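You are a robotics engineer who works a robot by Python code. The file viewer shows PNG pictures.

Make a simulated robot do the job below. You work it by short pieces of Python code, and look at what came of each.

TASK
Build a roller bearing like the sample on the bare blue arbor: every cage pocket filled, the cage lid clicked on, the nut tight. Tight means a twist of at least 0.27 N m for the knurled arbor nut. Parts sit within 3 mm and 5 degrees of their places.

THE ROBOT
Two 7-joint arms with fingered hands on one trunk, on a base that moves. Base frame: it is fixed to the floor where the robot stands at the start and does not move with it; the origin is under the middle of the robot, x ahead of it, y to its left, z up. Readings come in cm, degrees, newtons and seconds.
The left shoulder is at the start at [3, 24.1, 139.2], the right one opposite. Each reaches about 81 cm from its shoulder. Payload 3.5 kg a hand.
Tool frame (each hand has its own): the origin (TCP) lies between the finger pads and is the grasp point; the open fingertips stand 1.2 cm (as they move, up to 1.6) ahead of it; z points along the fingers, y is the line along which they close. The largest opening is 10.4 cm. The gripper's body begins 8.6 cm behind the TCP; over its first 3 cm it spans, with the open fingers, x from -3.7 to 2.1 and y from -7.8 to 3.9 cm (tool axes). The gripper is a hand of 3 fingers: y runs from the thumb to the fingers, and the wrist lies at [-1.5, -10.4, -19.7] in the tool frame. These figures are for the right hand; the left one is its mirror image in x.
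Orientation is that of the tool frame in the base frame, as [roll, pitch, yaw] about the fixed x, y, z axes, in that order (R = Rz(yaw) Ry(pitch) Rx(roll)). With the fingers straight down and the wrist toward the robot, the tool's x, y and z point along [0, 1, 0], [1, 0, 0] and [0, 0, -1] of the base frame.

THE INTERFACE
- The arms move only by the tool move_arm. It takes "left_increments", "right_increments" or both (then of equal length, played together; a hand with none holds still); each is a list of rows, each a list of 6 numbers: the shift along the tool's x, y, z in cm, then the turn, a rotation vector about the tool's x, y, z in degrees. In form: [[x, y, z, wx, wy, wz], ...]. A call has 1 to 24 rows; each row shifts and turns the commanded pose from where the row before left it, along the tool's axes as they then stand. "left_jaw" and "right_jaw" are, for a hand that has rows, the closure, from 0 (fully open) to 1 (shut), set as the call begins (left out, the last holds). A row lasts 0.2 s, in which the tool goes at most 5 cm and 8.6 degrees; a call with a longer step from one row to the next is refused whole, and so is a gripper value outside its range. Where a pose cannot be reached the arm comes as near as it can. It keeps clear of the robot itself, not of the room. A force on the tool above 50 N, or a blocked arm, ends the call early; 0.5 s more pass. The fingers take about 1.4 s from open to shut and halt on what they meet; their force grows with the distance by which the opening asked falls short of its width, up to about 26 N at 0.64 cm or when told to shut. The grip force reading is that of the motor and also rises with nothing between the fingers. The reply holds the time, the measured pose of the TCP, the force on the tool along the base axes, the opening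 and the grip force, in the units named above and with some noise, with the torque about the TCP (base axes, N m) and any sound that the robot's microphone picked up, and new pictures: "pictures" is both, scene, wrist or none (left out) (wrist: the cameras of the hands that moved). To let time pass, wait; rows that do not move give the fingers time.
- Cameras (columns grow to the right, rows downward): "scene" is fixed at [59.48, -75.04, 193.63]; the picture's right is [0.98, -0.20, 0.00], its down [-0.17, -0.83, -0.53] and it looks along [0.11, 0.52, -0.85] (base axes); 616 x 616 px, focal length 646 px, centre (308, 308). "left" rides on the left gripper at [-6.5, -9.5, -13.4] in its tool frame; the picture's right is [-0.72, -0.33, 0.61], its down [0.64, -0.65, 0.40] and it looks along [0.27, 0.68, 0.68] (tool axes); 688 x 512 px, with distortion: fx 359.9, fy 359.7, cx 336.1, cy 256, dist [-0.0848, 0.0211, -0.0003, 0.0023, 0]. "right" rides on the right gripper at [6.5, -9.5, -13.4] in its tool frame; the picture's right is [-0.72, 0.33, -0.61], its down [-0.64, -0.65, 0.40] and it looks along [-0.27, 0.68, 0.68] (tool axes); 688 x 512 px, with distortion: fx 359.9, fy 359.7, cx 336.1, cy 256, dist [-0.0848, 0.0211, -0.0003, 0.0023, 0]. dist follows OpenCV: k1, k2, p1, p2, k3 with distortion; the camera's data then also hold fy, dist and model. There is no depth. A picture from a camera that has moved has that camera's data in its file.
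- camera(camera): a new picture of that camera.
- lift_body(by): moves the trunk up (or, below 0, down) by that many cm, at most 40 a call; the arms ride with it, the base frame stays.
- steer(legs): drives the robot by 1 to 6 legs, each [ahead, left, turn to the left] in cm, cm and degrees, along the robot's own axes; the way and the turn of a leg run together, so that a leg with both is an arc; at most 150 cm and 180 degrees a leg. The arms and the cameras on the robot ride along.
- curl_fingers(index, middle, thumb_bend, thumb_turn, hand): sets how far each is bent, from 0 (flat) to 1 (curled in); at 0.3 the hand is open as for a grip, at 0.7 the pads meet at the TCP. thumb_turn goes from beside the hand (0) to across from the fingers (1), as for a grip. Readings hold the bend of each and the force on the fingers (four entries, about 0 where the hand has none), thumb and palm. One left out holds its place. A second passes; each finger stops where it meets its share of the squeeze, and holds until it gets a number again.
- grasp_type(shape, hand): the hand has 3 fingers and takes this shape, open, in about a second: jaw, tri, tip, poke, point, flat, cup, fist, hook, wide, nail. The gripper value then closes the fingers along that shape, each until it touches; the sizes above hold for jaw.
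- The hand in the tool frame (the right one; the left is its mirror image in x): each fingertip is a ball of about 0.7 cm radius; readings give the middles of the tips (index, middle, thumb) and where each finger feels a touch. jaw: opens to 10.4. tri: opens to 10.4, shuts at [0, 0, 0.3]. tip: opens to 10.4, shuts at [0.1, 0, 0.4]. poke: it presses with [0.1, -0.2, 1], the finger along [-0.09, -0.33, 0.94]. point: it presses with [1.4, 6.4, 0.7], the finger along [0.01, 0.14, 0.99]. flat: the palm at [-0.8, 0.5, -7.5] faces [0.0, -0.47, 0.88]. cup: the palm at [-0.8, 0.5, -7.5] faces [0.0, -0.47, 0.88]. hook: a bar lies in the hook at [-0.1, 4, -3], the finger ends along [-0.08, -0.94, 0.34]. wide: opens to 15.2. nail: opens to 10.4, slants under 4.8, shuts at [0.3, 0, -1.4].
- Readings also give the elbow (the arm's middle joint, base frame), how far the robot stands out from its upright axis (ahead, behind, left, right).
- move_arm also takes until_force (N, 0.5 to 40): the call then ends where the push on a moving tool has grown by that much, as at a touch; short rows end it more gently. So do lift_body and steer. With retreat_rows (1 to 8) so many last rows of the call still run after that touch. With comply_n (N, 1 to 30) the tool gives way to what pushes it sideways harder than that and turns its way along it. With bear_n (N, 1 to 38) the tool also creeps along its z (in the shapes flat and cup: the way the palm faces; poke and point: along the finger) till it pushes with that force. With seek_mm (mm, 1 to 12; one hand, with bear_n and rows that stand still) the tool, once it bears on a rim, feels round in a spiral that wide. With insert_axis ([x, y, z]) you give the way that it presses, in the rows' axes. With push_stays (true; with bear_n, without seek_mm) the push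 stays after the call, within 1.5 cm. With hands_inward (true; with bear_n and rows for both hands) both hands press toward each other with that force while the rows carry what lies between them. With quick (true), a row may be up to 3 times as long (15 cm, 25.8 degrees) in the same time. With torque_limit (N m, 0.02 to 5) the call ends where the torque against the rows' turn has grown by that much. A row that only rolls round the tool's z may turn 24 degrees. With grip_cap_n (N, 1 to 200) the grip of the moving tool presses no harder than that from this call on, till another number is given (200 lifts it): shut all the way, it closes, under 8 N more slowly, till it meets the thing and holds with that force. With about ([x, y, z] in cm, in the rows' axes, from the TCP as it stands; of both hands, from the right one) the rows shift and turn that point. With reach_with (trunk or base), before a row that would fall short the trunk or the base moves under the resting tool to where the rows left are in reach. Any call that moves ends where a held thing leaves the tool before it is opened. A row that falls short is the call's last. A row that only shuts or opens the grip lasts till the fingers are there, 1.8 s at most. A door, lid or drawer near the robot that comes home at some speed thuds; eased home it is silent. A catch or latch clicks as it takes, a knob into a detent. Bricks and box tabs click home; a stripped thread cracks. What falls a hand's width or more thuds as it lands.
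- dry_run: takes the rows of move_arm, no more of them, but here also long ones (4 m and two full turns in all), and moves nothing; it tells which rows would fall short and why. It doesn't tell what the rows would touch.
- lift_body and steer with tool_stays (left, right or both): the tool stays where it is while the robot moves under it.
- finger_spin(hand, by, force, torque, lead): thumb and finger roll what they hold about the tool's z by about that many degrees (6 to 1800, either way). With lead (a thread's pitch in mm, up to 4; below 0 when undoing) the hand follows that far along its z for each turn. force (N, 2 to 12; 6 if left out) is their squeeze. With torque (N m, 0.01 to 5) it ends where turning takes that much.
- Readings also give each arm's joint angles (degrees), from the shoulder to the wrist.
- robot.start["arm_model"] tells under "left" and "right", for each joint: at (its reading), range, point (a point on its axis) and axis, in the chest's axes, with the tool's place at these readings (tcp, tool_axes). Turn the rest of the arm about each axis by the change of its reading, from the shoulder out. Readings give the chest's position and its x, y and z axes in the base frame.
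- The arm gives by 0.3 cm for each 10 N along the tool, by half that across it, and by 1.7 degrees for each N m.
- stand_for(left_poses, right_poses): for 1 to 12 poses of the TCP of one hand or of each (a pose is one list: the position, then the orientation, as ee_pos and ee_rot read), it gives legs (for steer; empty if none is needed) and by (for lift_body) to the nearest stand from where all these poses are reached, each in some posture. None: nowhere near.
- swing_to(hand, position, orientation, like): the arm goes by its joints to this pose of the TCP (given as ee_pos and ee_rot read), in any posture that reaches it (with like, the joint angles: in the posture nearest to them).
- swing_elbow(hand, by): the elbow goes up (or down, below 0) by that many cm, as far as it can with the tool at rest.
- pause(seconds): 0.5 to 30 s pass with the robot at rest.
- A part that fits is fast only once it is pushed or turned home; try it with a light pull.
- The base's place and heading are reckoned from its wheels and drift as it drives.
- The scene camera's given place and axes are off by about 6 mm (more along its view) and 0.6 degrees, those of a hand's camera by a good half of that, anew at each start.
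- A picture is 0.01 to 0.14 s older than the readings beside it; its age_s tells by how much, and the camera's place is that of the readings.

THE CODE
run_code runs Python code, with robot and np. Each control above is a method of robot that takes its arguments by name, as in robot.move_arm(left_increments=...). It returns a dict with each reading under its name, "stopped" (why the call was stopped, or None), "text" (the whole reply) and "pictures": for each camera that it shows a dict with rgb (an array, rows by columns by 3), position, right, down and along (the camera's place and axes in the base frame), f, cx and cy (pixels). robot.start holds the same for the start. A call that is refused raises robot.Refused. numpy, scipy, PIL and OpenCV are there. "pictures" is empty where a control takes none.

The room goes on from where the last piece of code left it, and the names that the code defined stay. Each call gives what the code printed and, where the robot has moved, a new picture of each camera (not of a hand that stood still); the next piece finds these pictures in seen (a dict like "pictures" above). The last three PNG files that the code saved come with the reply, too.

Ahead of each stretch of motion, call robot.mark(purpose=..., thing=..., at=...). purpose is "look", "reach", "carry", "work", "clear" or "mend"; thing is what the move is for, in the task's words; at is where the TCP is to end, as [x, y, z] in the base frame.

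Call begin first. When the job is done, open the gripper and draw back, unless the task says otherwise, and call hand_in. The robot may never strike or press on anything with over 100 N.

Request:
begin()

```text
The code runs in /workdir/runs/start0.
time_s: 0.0
left_ee_pos: [42.35, 21.58, 113.65]
left_ee_rot: [-180.0, 0.0, 90.0]
left_ft_force: [0.8, -0.2, -0.1]
left_ft_torque: [0.0, -0.02, -0.01]
left_gripper_width: 10.37
left_gripper_force: 0.1
left_shape: jaw
left_bend: [0.3, 0.3, 0.3, 0.97]
left_finger forces: [0.1, 0.0, 0.1, 0.0, 0.0, 0.1]
left_fingertips: [[-0.64, 5.77, 0.34], [1.1, 5.93, 0.4], [-0.03, -5.87, 0.2]]
left_joint angles: [21.9, 19.8, -13.7, 130.6, 15.2, -108.5, 24.2]
left_elbow: [15.45, 33.93, 113.31]
right_ee_pos: [40.51, -50.22, 117.35]
right_ee_rot: [-180.0, 0.0, 90.0]
right_ft_force: [0.4, -1.2, -0.8]
right_ft_torque: [0.05, 0.0, 0.0]
right_gripper_width: 10.38
right_gripper_force: 0.1
right_shape: jaw
right_bend: [0.3, 0.3, 0.3, 0.97]
right_finger forces: [0.1, 0.0, 0.0, 0.0, 0.0, 0.1]
right_fingertips: [[0.64, 5.76, 0.24], [-1.07, 5.9, 0.45], [-0.02, -5.87, 0.12]]
right_joint angles: [-1.3, 59.5, 26.1, 108.1, 62.4, -81.5, 3.2]
right_elbow: [4.88, -50.7, 124.87]
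trunk travel left (down, up): [-48.6, 26.8]
robot x, y, heading: [0.19, -0.24, 0.0]
stands out: [50.0, 24.0, 40.1, 58.6]
chest position: [1.03, 0.03, 139.24]
chest axes: [[0.9996, 0.0, -0.0265], [0.0, 1.0, 0.0], [0.0265, 0.0, 0.9996]]
at 0 s; pictures: scene, right, left
```

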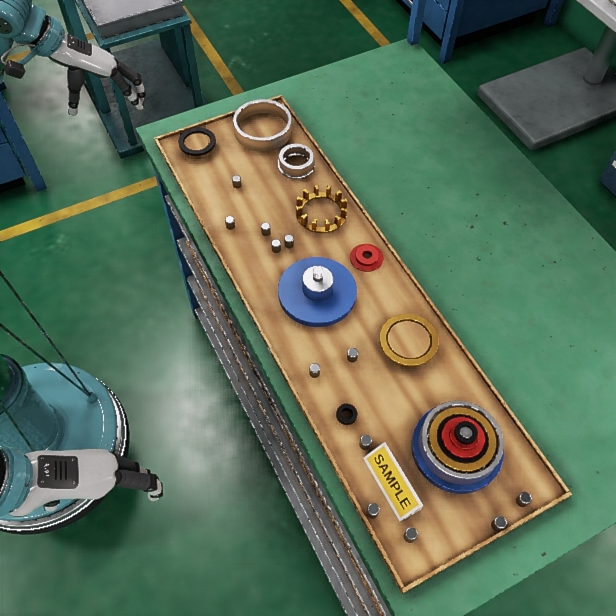

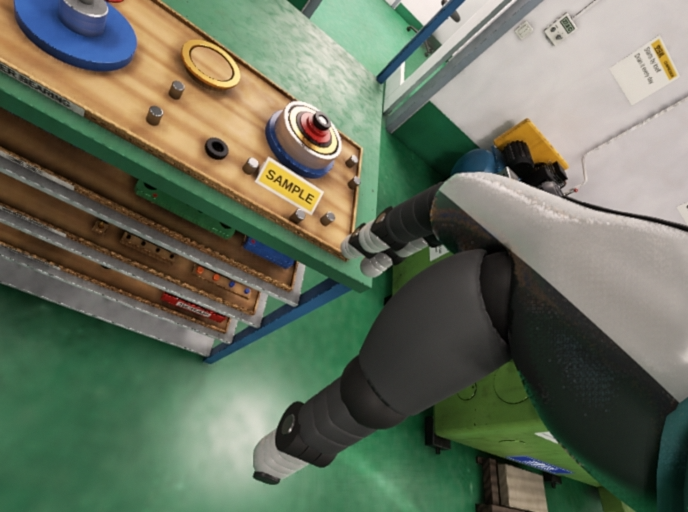

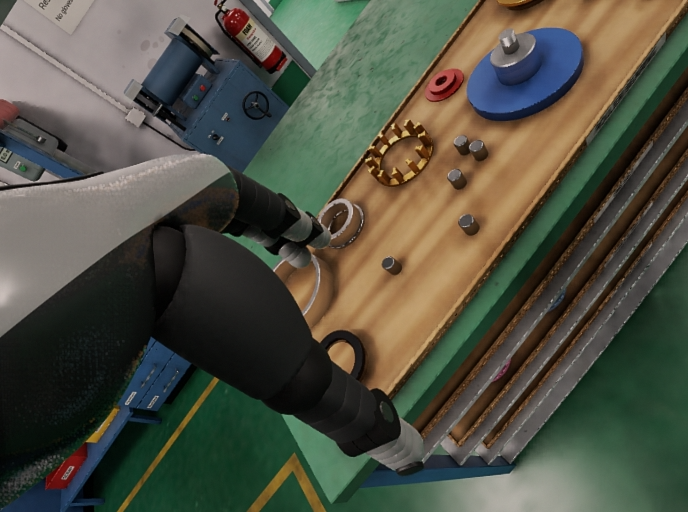

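```python
import numpy as np, cv2, json
from PIL import Image
st=robot.start
print(st.keys())
for k,v in st['pictures'].items():
    print(k,{kk:(vv if kk!='rgb' else vv.shape) for kk,vv in v.items()})
print(st['arm_model'])
def crop(img,x0,y0,x1,y1,s,name):
    im=Image.fromarray(img[y0:y1,x0:x1]).resize((int((x1-x0)*s),int((y1-y0)*s)),Image.BICUBIC)
    im.save(name)
sc=st['pictures']['scene']['rgb']
crop(sc,150,80,410,340,4,'a.png')
crop(sc,290,290,590,600,3.5,'b.png')
crop(st['pictures']['right']['rgb'],150,20,390,260,4,'c.png')
```

```text
dict_keys(['stopped', 'text', 'time_s', 'left_ee_pos', 'left_ee_rot', 'left_ft_force', 'left_ft_torque', 'left_gripper_width', 'left_gripper_force', 'left_shape', 'left_bend', 'left_finger forces', 'left_fingertips', 'left_joint angles', 'left_elbow', 'right_ee_pos', 'right_ee_rot', 'right_ft_force', 'right_ft_torque', 'right_gripper_width', 'right_gripper_force', 'right_shape', 'right_bend', 'right_finger forces', 'right_fingertips', 'right_joint angles', 'right_elbow', 'trunk travel left (down, up)', 'robot x, y, heading', 'stands out', 'chest position', 'chest axes', 'pictures', 'arm_model'])
scene {'position': array([ 59.48, -75.04, 193.63]), 'right': array([ 0.9801, -0.1986,  0.    ]), 'down': array([-0.1681, -0.8293, -0.5329]), 'along': array([ 0.1058,  0.5222, -0.8462]), 'f': 646.5, 'cx': 308.0, 'cy': 308.0, 'age_s': 0.111, 'rgb': (616, 616, 3)}
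right {'position': array([ 30.91, -43.64, 130.74]), 'right': array([ 0.3272, -0.7189,  0.6132]), 'down': array([-0.6519, -0.6416, -0.4042]), 'along': array([ 0.684 , -0.2675, -0.6787]), 'f': 359.9, 'cx': 336.1, 'cy': 256.0, 'fy': 359.7, 'dist': array([-0.0848,  0.0211, -0.0003,  0.0023,  0.    ]), 'model': 'radial', 'age_s': 0.101, 'rgb': (512, 688, 3)}
left {'position': array([ 32.76,  15.11, 127.04]), 'right': array([-0.3263, -0.7202, -0.6123]), 'down': array([-0.6528,  0.6401, -0.405 ]), 'along': array([ 0.6837,  0.2675, -0.679 ]), 'f': 359.9, 'cx': 336.1, 'cy': 256.0, 'fy': 359.7, 'dist': array([-0.0848,  0.0211, -0.0003,  0.0023,  0.    ]), 'model': 'radial', 'age_s': 0.115, 'rgb': (512, 688, 3)}
{'left': {'at': [21.91, 19.85, -13.66, 130.57, 15.2, -108.48, 24.25], 'range': [[-66.0, 170.0], [-23.0, 147.0], [-147.0, 147.0], [2.0, 144.0], [-164.0, 164.0], [-115.0, 115.0], [-172.0, 172.0]], 'point': [[2.0, 17.35, 0.0], [2.0, 24.05, 0.0], [5.18, 27.12, -7.9], [15.26, 33.65, -25.49], [22.04, 30.51, -19.85], [31.11, 23.13, -4.96], [34.53, 23.13, -9.26]], 'axis': [[0.0, -1.0, 0.0], [0.9278, 0.0, 0.3731], [-0.351, -0.3395, 0.8727], [-0.096, -0.914, -0.3942], [-0.4792, 0.3895, -0.7865], [-0.3213, -0.9118, -0.2558], [-0.6228, 0.0, 0.7824]], 'slides': [False, False, False, False, False, False, False], 'tcp': [42.07, 21.62, -24.4], 'tool_axes': [[0.0, 1.0, 0.0], [0.9996, 0.0, 0.0265], [0.0265, 0.0, -0.9996]]}, 'right': {'at': [-1.29, 59.52, 26.12, 108.13, 62.38, -81.49, 3.25], 'range': [[-66.0, 170.0], [-23.0, 147.0], [-147.0, 147.0], [2.0, 144.0], [-164.0, 164.0], [-115.0, 115.0], [-172.0, 172.0]], 'point': [[2.0, -17.35, 0.0], [2.0, -24.05, 0.0], [1.9, -31.85, -4.59], [4.26, -50.68, -14.27], [12.74, -52.74, -10.88], [29.11, -51.68, -1.44], [32.54, -51.68, -5.74]], 'axis': [[0.0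, -1.0, 0.0], [-0.9997, 0.0, 0.0226], [-0.0114, -0.8618, -0.5072], [-0.4226, -0.4555, 0.7835], [0.8648, 0.056, 0.499], [0.0444, -0.9984, 0.0352], [0.6227, 0.0001, -0.7825]], 'slides': [False, False, False, False, False, False, False], 'tcp': [40.07, -50.17, -20.88], 'tool_axes': [[-0.0001, 1.0, 0.0001], [0.9997, 0.0001, 0.0264], [0.0264, 0.0001, -0.9997]]}}
at 0 s; pictures: a.png, b.png, c.png
```

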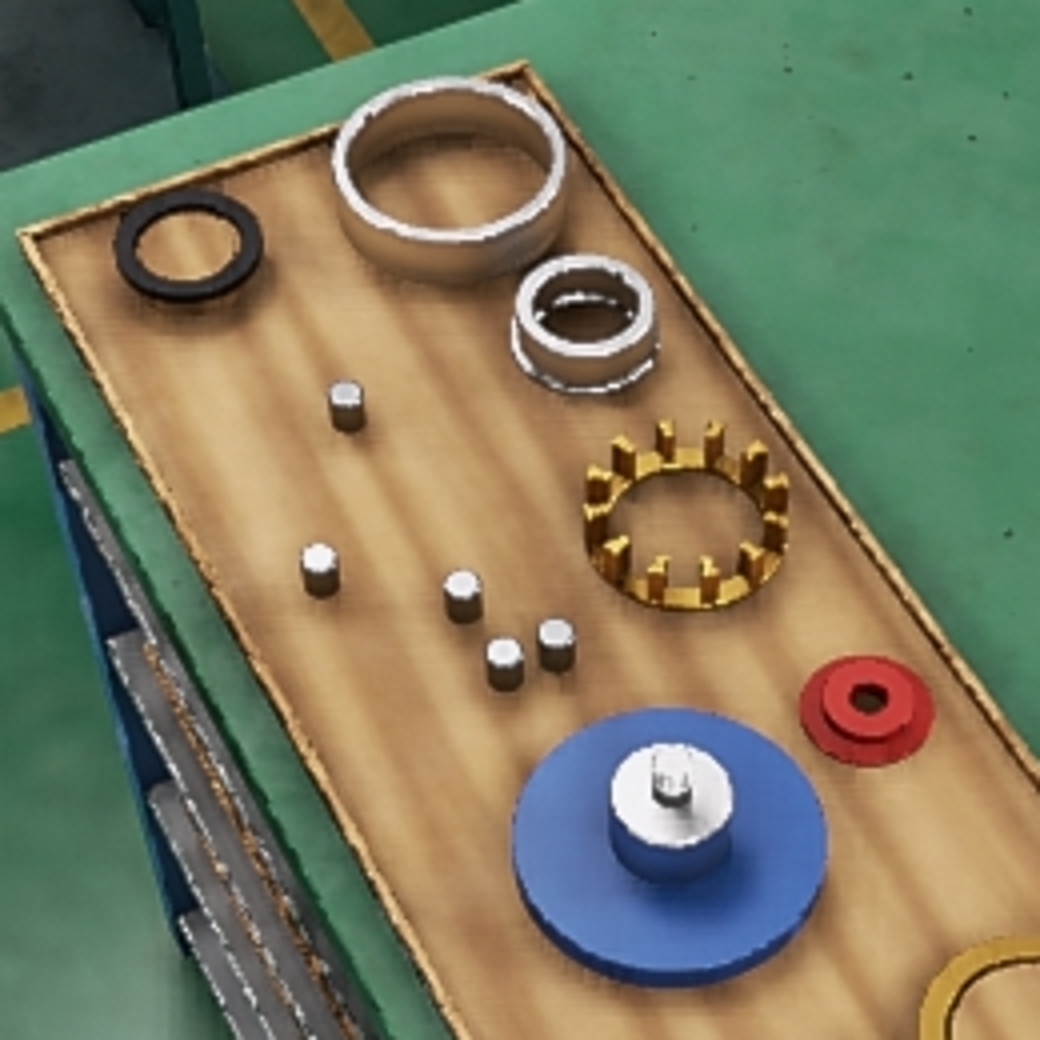

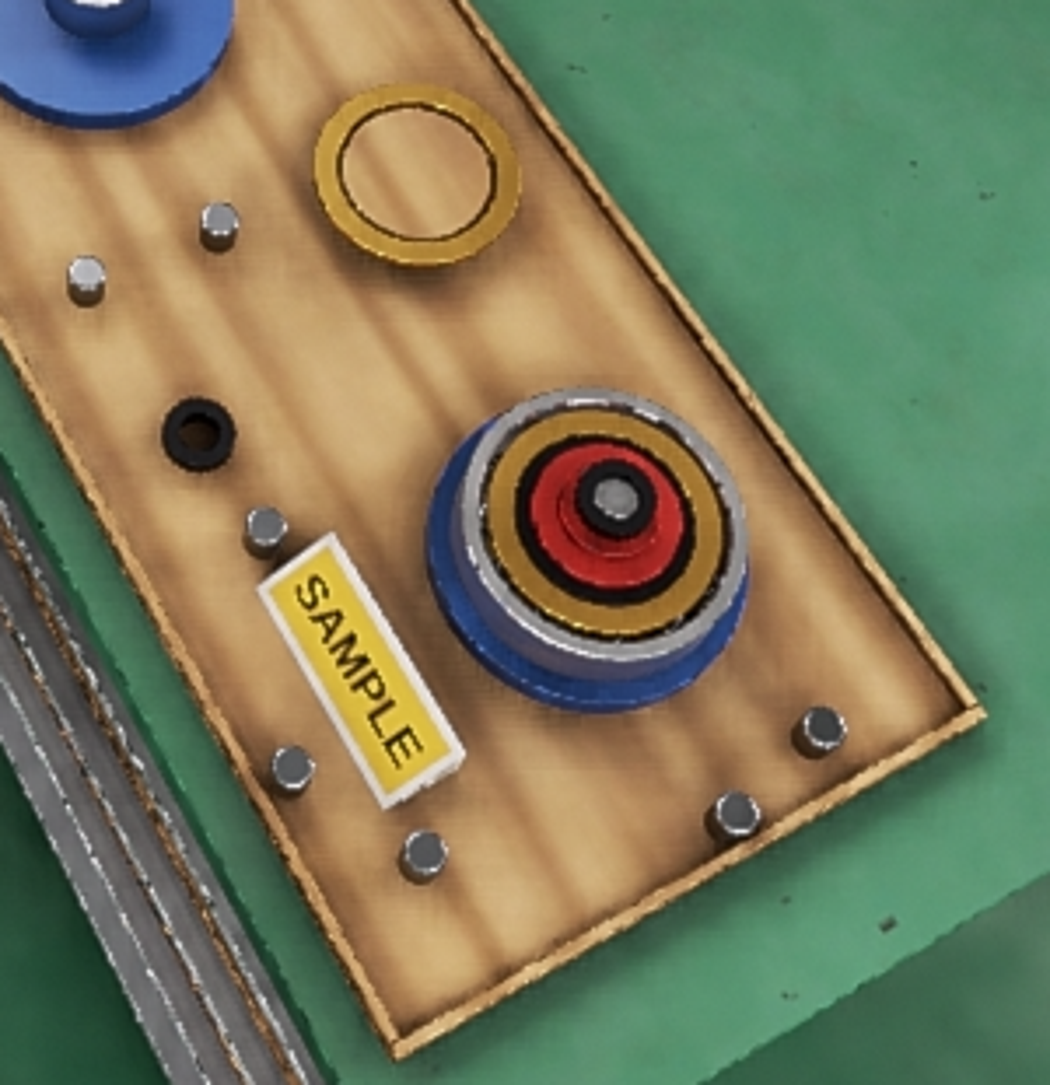

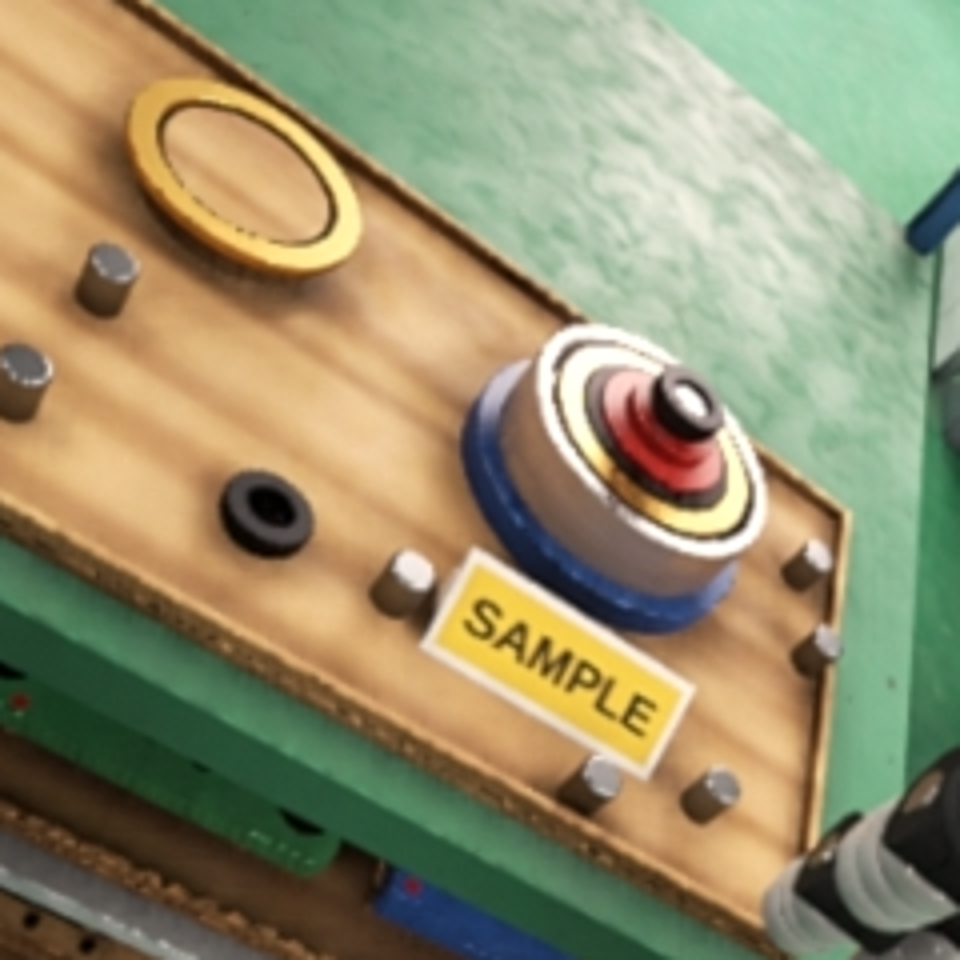

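```python
import time
def grab(cam,n=6):
    ims=[];p=None
    for i in range(n):
        r=robot.camera(camera=cam)
        p=r['pictures'][cam]; ims.append(p['rgb'].astype(np.float32))
    q=dict(p); q['rgb']=np.clip(np.mean(ims,0),0,255).astype(np.uint8); q['std']=np.std(ims,0).mean()
    return q
t=time.time()
S0=grab('scene',8);L0=grab('left',6);R0=grab('right',6)
print(time.time()-t,S0['std'],L0['std'],R0['std'])
crop(L0['rgb'],340,0,620,240,4,'a.png')
crop(R0['rgb'],0,0,260,180,4,'b.png')
crop(L0['rgb'],260,170,500,400,4,'c.png')
r=robot.camera(camera='scene'); print(r.keys()); print(r['text'])
```

```text
15.029230117797852 0.6899859 3.6602812 5.643403
dict_keys(['stopped', 'text', 'taken', 'pictures'])
taken
at 0 s; pictures: a.png, b.png, c.png
```

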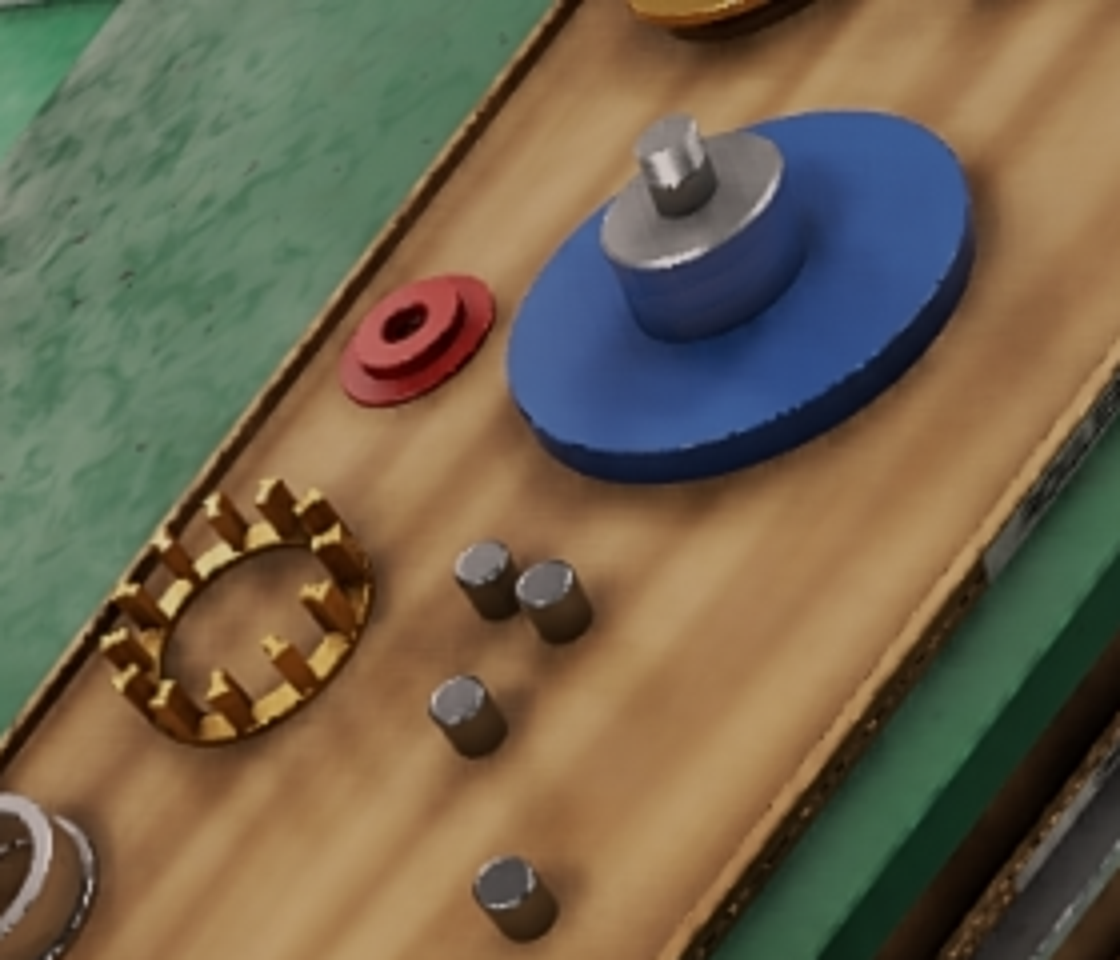

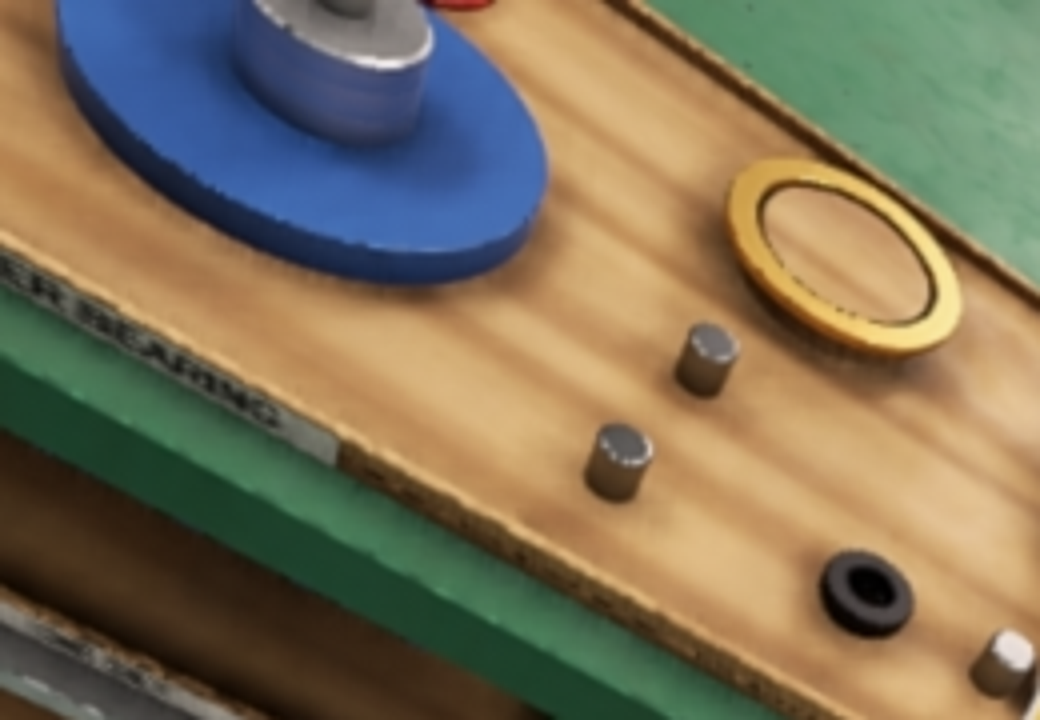

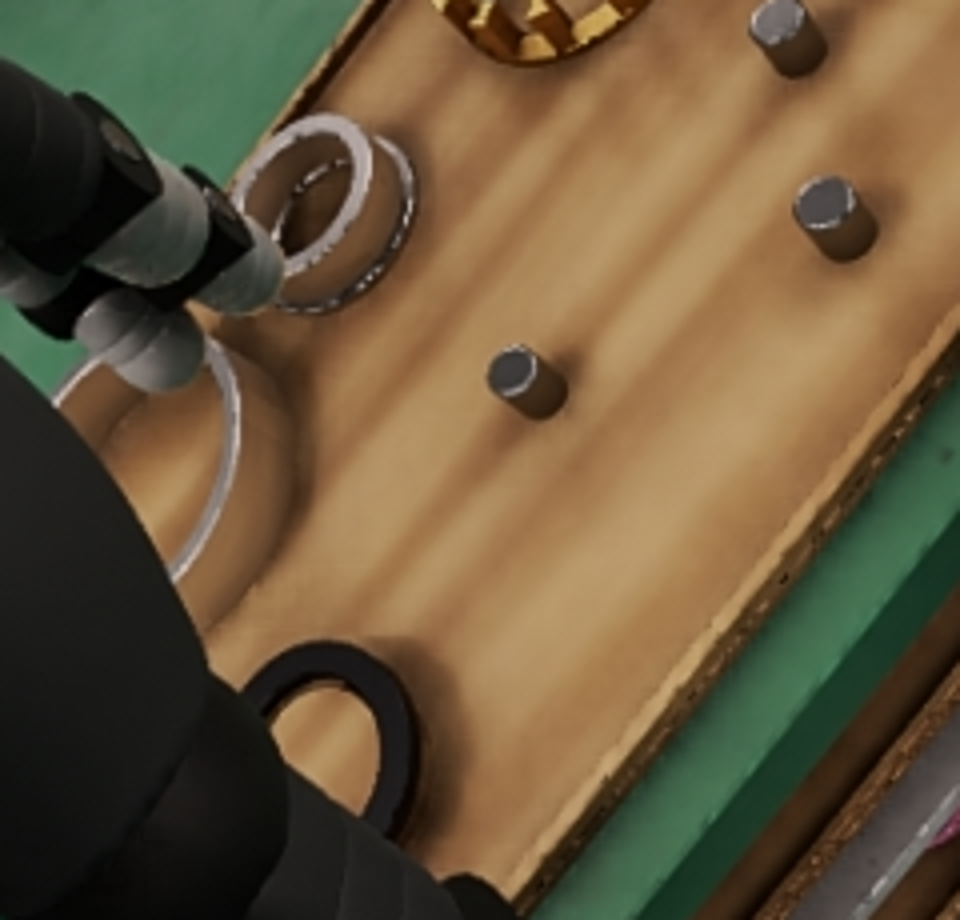

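```python
from scipy.spatial.transform import Rotation as Rot
from scipy.optimize import least_squares
def proj(c,P):
    P=np.atleast_2d(np.asarray(P,float))-c['position']
    x=P@c['right'];y=P@c['down'];z=P@c['along']
    x=x/z;y=y/z
    if 'dist' in c:
        k1,k2,p1,p2,k3=c['dist'];r2=x*x+y*y
        d=1+k1*r2+k2*r2*r2+k3*r2**3
        x,y=x*d+2*p1*x*y+p2*(r2+2*x*x), y*d+p1*(r2+2*y*y)+2*p2*x*y
    return np.stack([c['f']*x+c['cx'],c.get('fy',c['f'])*y+c['cy']],1)
def ray(c,uv):
    uv=np.atleast_2d(np.asarray(uv,float))
    K=np.array([[c['f'],0,c['cx']],[0,c.get('fy',c['f']),c['cy']],[0,0,1.]])
    if 'dist' in c:
        n=cv2.undistortPointsIter(uv.reshape(-1,1,2),K,np.array(c['dist']),None,None,(3,50,1e-9)).reshape(-1,2)
    else: n=(uv-K[:2,2])/np.diag(K)[:2]
    d=n[:,:1]*c['right']+n[:,1:]*c['down']+c['along']
    return d/np.linalg.norm(d,axis=1,keepdims=True)
def onz(c,uv,z):
    d=ray(c,uv);t=(z-c['position'][2])/d[:,2]
    return c['position']+d*t[:,None]
def tri(obs):
    A=np.zeros((3,3));b=np.zeros(3)
    for c,uv in obs:
        d=ray(c,uv)[0];M=np.eye(3)-np.outer(d,d);A+=M;b+=M@c['position']
    P=np.linalg.solve(A,b)
    return P,[np.round(proj(c,P)[0]-uv,1) for c,uv in obs]
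np.set_printoptions(precision=2,suppress=True,linewidth=150)
def zoom(c,u,v,h,s=None,name='a.png',pts=None,grid=True,gain=1.0,w=None):
    # pixel centre convention: integer = centre of the pixel
    w=w or h
    s=s or 1000/(2*max(h,w))
    M=np.array([[s,0,-(u-w)*s],[0,s,-(v-h)*s]])
    im=cv2.warpAffine(c['rgb'],M,(int(2*w*s),int(2*h*s)),flags=cv2.INTER_CUBIC)
    if gain!=1.0: im=(255*(im/255.)**(1/gain)).astype(np.uint8)
    im=np.ascontiguousarray(im)
    if grid:
        stp=10 if h<=70 else 20
        for x in range(int((u-w)//stp*stp),int(u+w)+1,stp):
            X=int((x-(u-w))*s);cv2.line(im,(X,0),(X,10),(255,255,0),1);cv2.putText(im,str(x),(X-12,24),0,0.42,(255,255,0),1)
        for y in range(int((v-h)//stp*stp),int(v+h)+1,stp):
            Y=int((y-(v-h))*s);cv2.line(im,(0,Y),(10,Y),(255,255,0),1);cv2.putText(im,str(y),(12,Y+4),0,0.42,(255,255,0),1)
    if pts is not None:
        for p in pts:
            cv2.circle(im,(int(round((p[0]-(u-w))*s)),int(round((p[1]-(v-h))*s))),1,(0,255,0),-1)
    if name: Image.fromarray(im).save(name)
    return im
zoom(S0,245,145,75,name='a.png',gain=1.3)
zoom(S0,458,447,55,name='b.png',gain=1.3)
zoom(R0,305,140,50,name='c.png')
```

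```text
at 0 s; pictures: a.png, b.png, c.png
```

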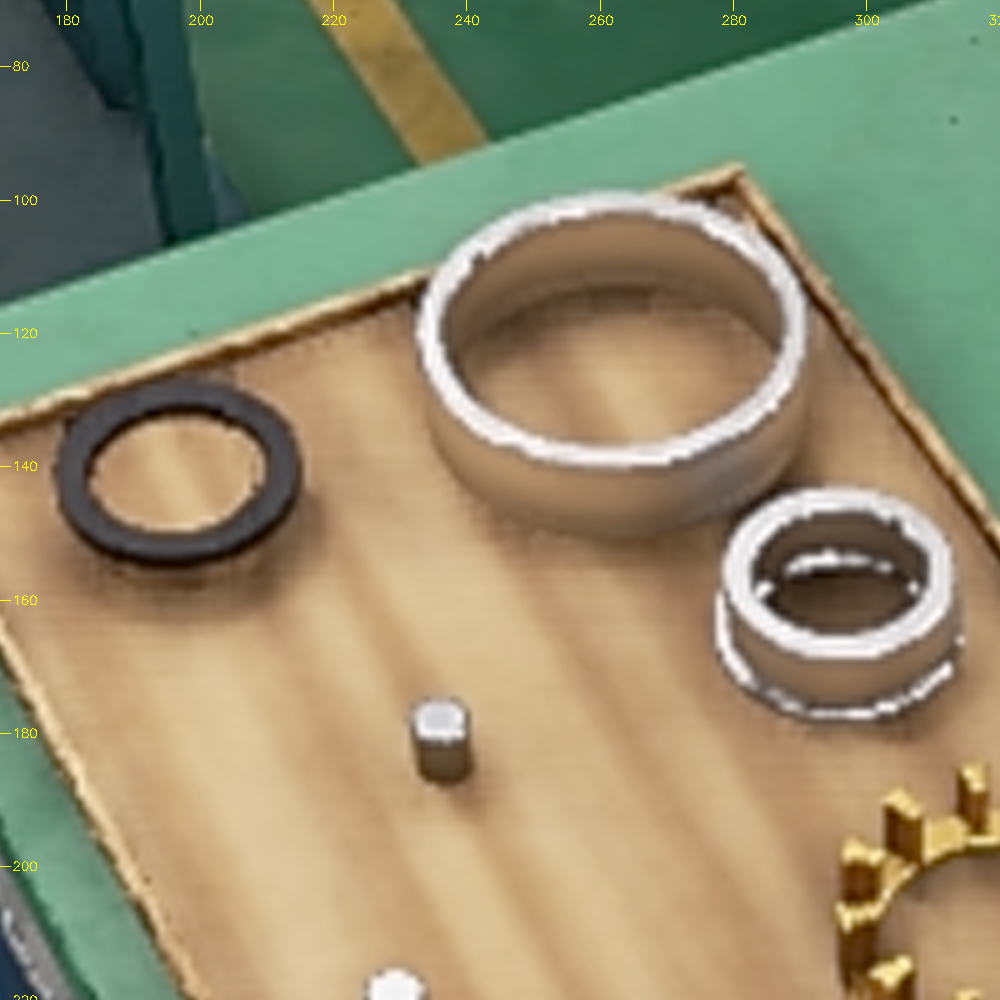

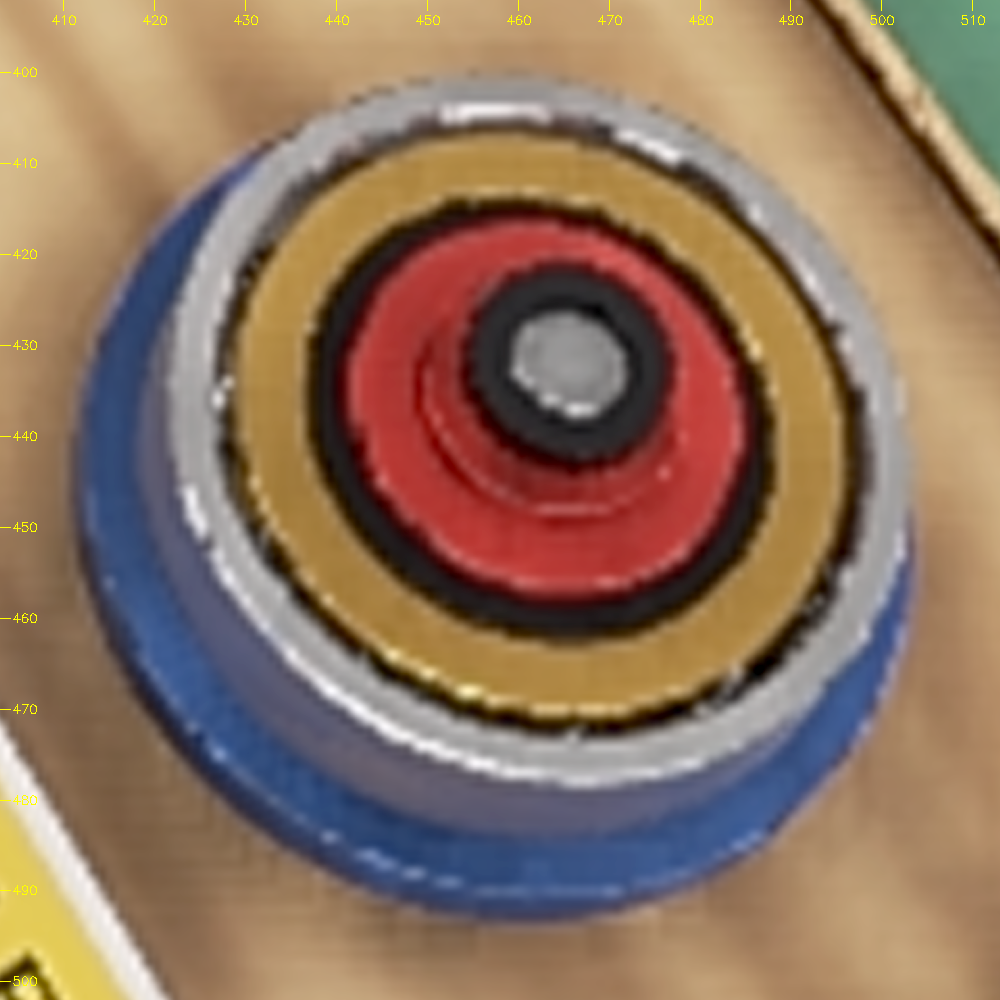

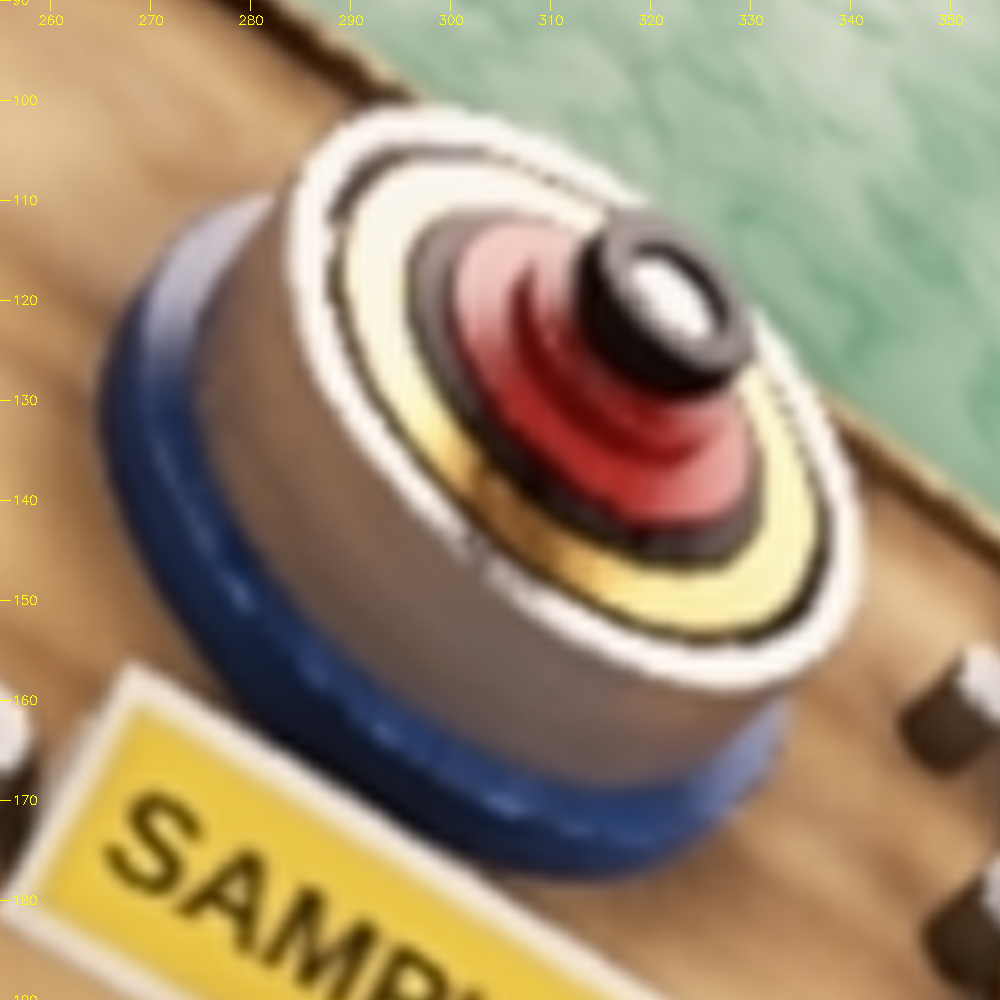

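```python
def sheet(c,pts,h=12,cols=4,name='a.png',s=10,marks=None,gain=1.0):
    tiles=[]
    for i,(u,v) in enumerate(pts):
        M=np.array([[s,0,-(u-h)*s],[0,s,-(v-h)*s]],float)
        im=cv2.warpAffine(c['rgb'],M,(2*h*s,2*h*s),flags=cv2.INTER_CUBIC)
        if gain!=1.0: im=(255*(im/255.)**(1/gain)).astype(np.uint8)
        im=np.ascontiguousarray(im)
        cv2.drawMarker(im,(h*s,h*s),(255,0,0),cv2.MARKER_CROSS,14,1)
        if marks is not None:
            for p in marks:
                cv2.circle(im,(int(round((p[0]-(u-h))*s)),int(round((p[1]-(v-h))*s))),1,(0,255,0),-1)
        cv2.putText(im,f"{i}:{u:.1f},{v:.1f}",(3,14),0,0.45,(255,255,0),1)
        tiles.append(im)
    while len(tiles)%cols: tiles.append(np.zeros_like(tiles[0]))
    Image.fromarray(np.vstack([np.hstack(tiles[i:i+cols]) for i in range(0,len(tiles),cols)])).save(name)
rs=[(236,178),(229.5,219),(265.5,226),(275.7,243),(288.5,238.3),(352,353),(314,368.3),(365.5,440),(373,509),(411,534),(500,522),(525,498)]
sheet(S0,rs,name='a.png')
rl={0:(388.3,262.7),1:(466.3,220.5),2:(454.3,175),3:(476.2,145.7),4:(460.7,141)}
sheet(L0,list(rl.values())+[(507,36),(508.5,35)],name='b.png',h=14,s=9)
rr={5:(178,85.5),6:(155.5,110.3),7:(252.7,162.3),8:(300,213.5),9:(330,216.3),10:(356,180.5),11:(353.5,159.5)}
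sheet(R0,list(rr.values()),name='c.png')
```

```text
at 0 s; pictures: a.png, b.png, c.png
```

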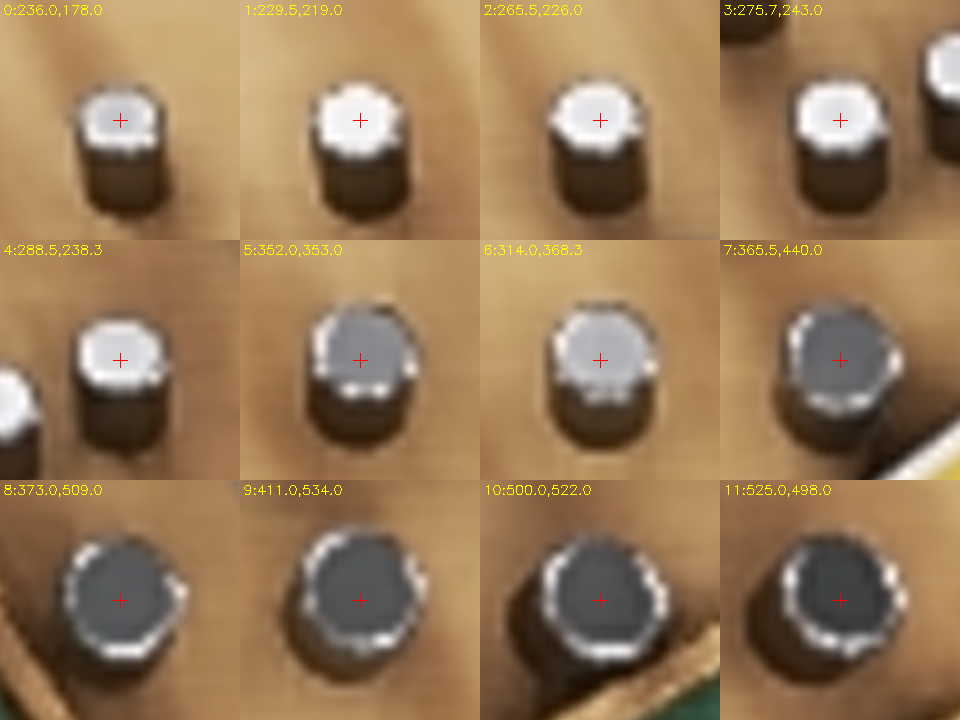

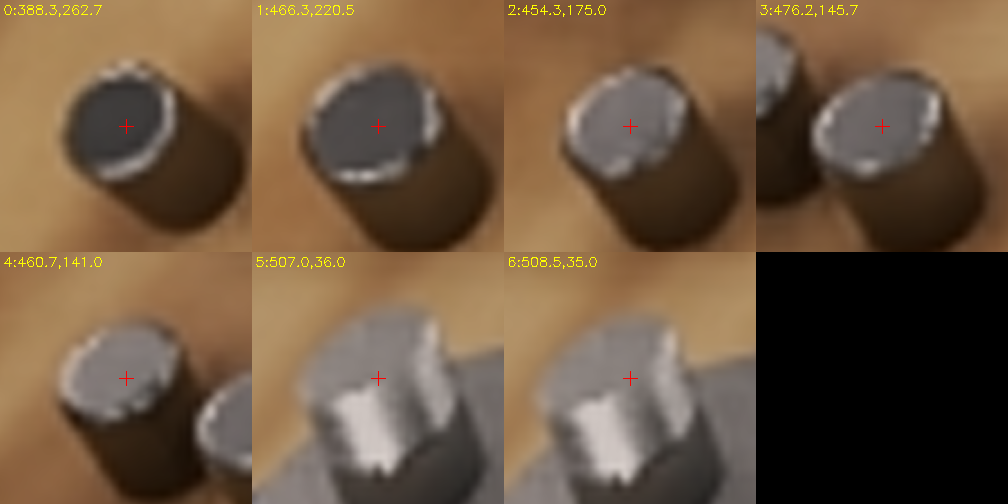

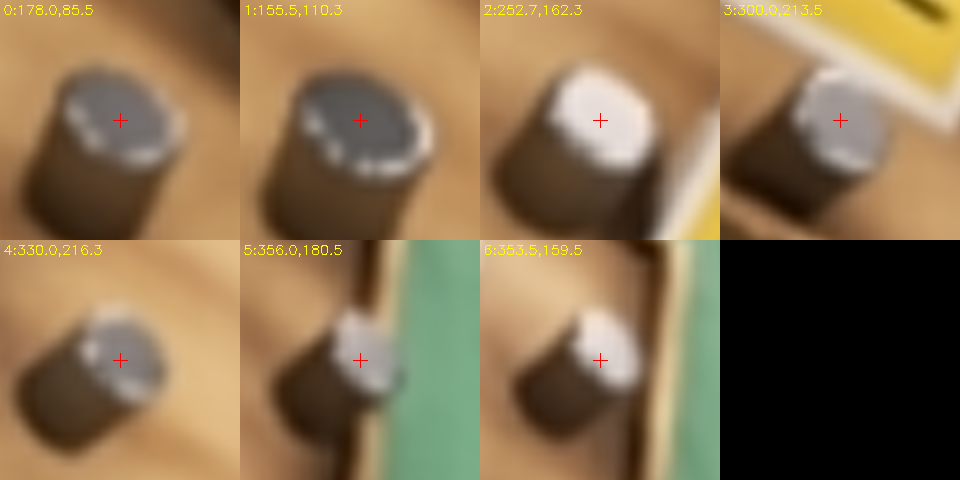

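```python
rs=[(236,177.9),(229.3,218.8),(265.1,225.5),(275.6,242.6),(288.6,237.8),(352.3,352.2),(314.3,367.5),(365.7,439.8),(373.4,508.8),(411.4,532.8),(500.3,521.7),(525.4,497.2)]
rl={0:(387.6,262.2),1:(465.6,220.1),2:(453.7,174.5),3:(475.7,145.4),4:(460.0,140.2)}
rr={5:(178.2,85.2),6:(156,110.6),7:(253.1,162.1),8:(300.3,213.3),9:(330.3,216.0),10:(356.6,180.3),11:(354.1,159.5)}
for i in range(12):
    o=[(S0,rs[i])]+([(L0,rl[i])] if i in rl else [(R0,rr[i])])
    print(i,*tri(o))
print(tri([(S0,(317.5,272)),(L0,(506.5,34))]))
```

```text
0 [63.38 23.97 90.  ] [array([-1.2,  2.8]), array([-4.6, -1.1])]
1 [60.38 12.89 90.18] [array([-1.6,  2.3]), array([-4.7, -1.3])]
2 [67.42  9.86 89.99] [array([-1.3,  2.2]), array([-3.8, -0.9])]
3 [68.79  5.16 89.93] [array([-1.3,  2. ]), array([-3.5, -0.8])]
4 [71.6   5.85 89.88] [array([-1.2,  2.1]), array([-3.5, -0.7])]
5 [ 78.6  -22.08  88.73] [array([0.6, 3.7]), array([-2.3, -4.1])]
6 [ 71.11 -23.85  88.79] [array([0.5, 4. ]), array([-2.7, -4.7])]
7 [ 76.69 -38.99  89.12] [array([-0.2,  3.9]), array([-1.6, -3.7])]
8 [ 74.99 -50.34  89.27] [array([-0.7,  3.6]), array([-1.2, -3.1])]
9 [ 79.88 -55.1   89.15] [array([-0.8,  3.8]), array([-1.1, -3. ])]
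10 [ 94.23 -56.18  88.95] [array([-0.4,  3.5]), array([-0.8, -2.4])]
11 [ 99.63 -53.33  88.77] [array([-0.2,  3.7]), array([-0.9, -2.5])]
(array([74.92, -7.05, 95.13]), [array([-0.7,  1.2]), array([-2. , -0.2])])
at 0 s; pictures: none, as the robot has not moved
```

```python
def corr(c,p):
    # p: shift in cam axes (cm), rotation in cam axes (deg)
    R=np.stack([c['right'],c['down'],c['along']],1)
    U,_,Vt=np.linalg.svd(R);R=U@Vt
    R2=R@Rot.from_rotvec(np.radians(p[3:6])).as_matrix()
    q=dict(c);q['position']=np.array(c['position'])+R@np.asarray(p[:3]);q['right'],q['down'],q['along']=R2.T
    return q
def res(x):
    s,l,r=corr(S0,x[:6]),corr(L0,x[6:12]),corr(R0,x[12:18]);z=x[18]
    o=[]
    for i in range(12):
        P=[x[19+2*i],x[20+2*i],z]
        o+=list((proj(s,P)[0]-rs[i])/0.3)
        o+=list(((proj(l,P)[0]-rl[i]) if i in rl else (proj(r,P)[0]-rr[i]))/0.3)
    o+=list(x[:3]/np.array([.4,.4,.8]))+list(x[3:6]/.4)+list(x[6:9]/.25)+list(x[9:12]/.25)+list(x[12:15]/.25)+list(x[15:18]/.25)
    return np.array(o)
x0=np.r_[np.zeros(18),89.5,np.array([onz(S0,p,89.5)[0,:2] for p in rs]).ravel()]
f=least_squares(res,x0);x=f.x
print(f.cost,x[:6],x[6:12],x[12:18],x[18]);print(x[19:].reshape(-1,2))
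S=corr(S0,x[:6]);L=corr(L0,x[6:12]);R_=corr(R0,x[12:18]);zr=x[18];ROL0=x[19:].reshape(-1,2).copy()
print('tray',onz(S,[(156,137),(281.5,95.5),(571,493.5),(403.5,592)],zr-1))
print('bench',onz(S,[(137,129),(388,610),(410,40)],zr-2.5))
print('parts',onz(S,[(196.5,141),(262,119),(296,156),(321.5,212),(367,255),(317.5,279),(409.5,340),(346.5,413),(463,438)],zr))
zoom(S0,318,290,45,name='a.png');zoom(L0,525,65,65,name='b.png');zoom(S0,322,208,32,name='c.png',gain=1.2)
```

```text
5.350452995927537 [ 0.1   0.29  0.08 -0.42 -0.   -0.43] [0.03 0.03 0.02 0.05 0.07 0.16] [-0.   -0.1  -0.1   0.24  0.18  0.04] 89.04108653092051
[[ 63.42  23.65]
 [ 60.52  12.5 ]
 [ 67.57   9.42]
 [ 68.94   4.67]
 [ 71.73   5.37]
 [ 78.49 -22.7 ]
 [ 71.06 -24.47]
 [ 76.92 -39.41]
 [ 75.39 -50.79]
 [ 80.28 -55.55]
 [ 94.55 -56.58]
 [ 99.83 -53.71]]
tray [[ 47.19  40.52  88.04]
 [ 77.81  48.96  88.04]
 [107.76 -54.35  88.04]
 [ 76.95 -63.46  88.04]]
bench [[ 42.83  45.66  86.54]
 [ 74.23 -65.27  86.54]
 [114.79  65.57  86.54]]
parts [[ 56.19  36.43  89.04]
 [ 71.82  40.7   89.04]
 [ 77.41  27.61  89.04]
 [ 79.7   10.75  89.04]
 [ 86.37  -1.89  89.04]
 [ 75.48  -5.71  89.04]
 [ 89.42 -22.26  89.04]
 [ 74.8  -34.08  89.04]
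 [ 93.13 -42.24  89.04]]
at 0 s; pictures: a.png, b.png, c.png
```

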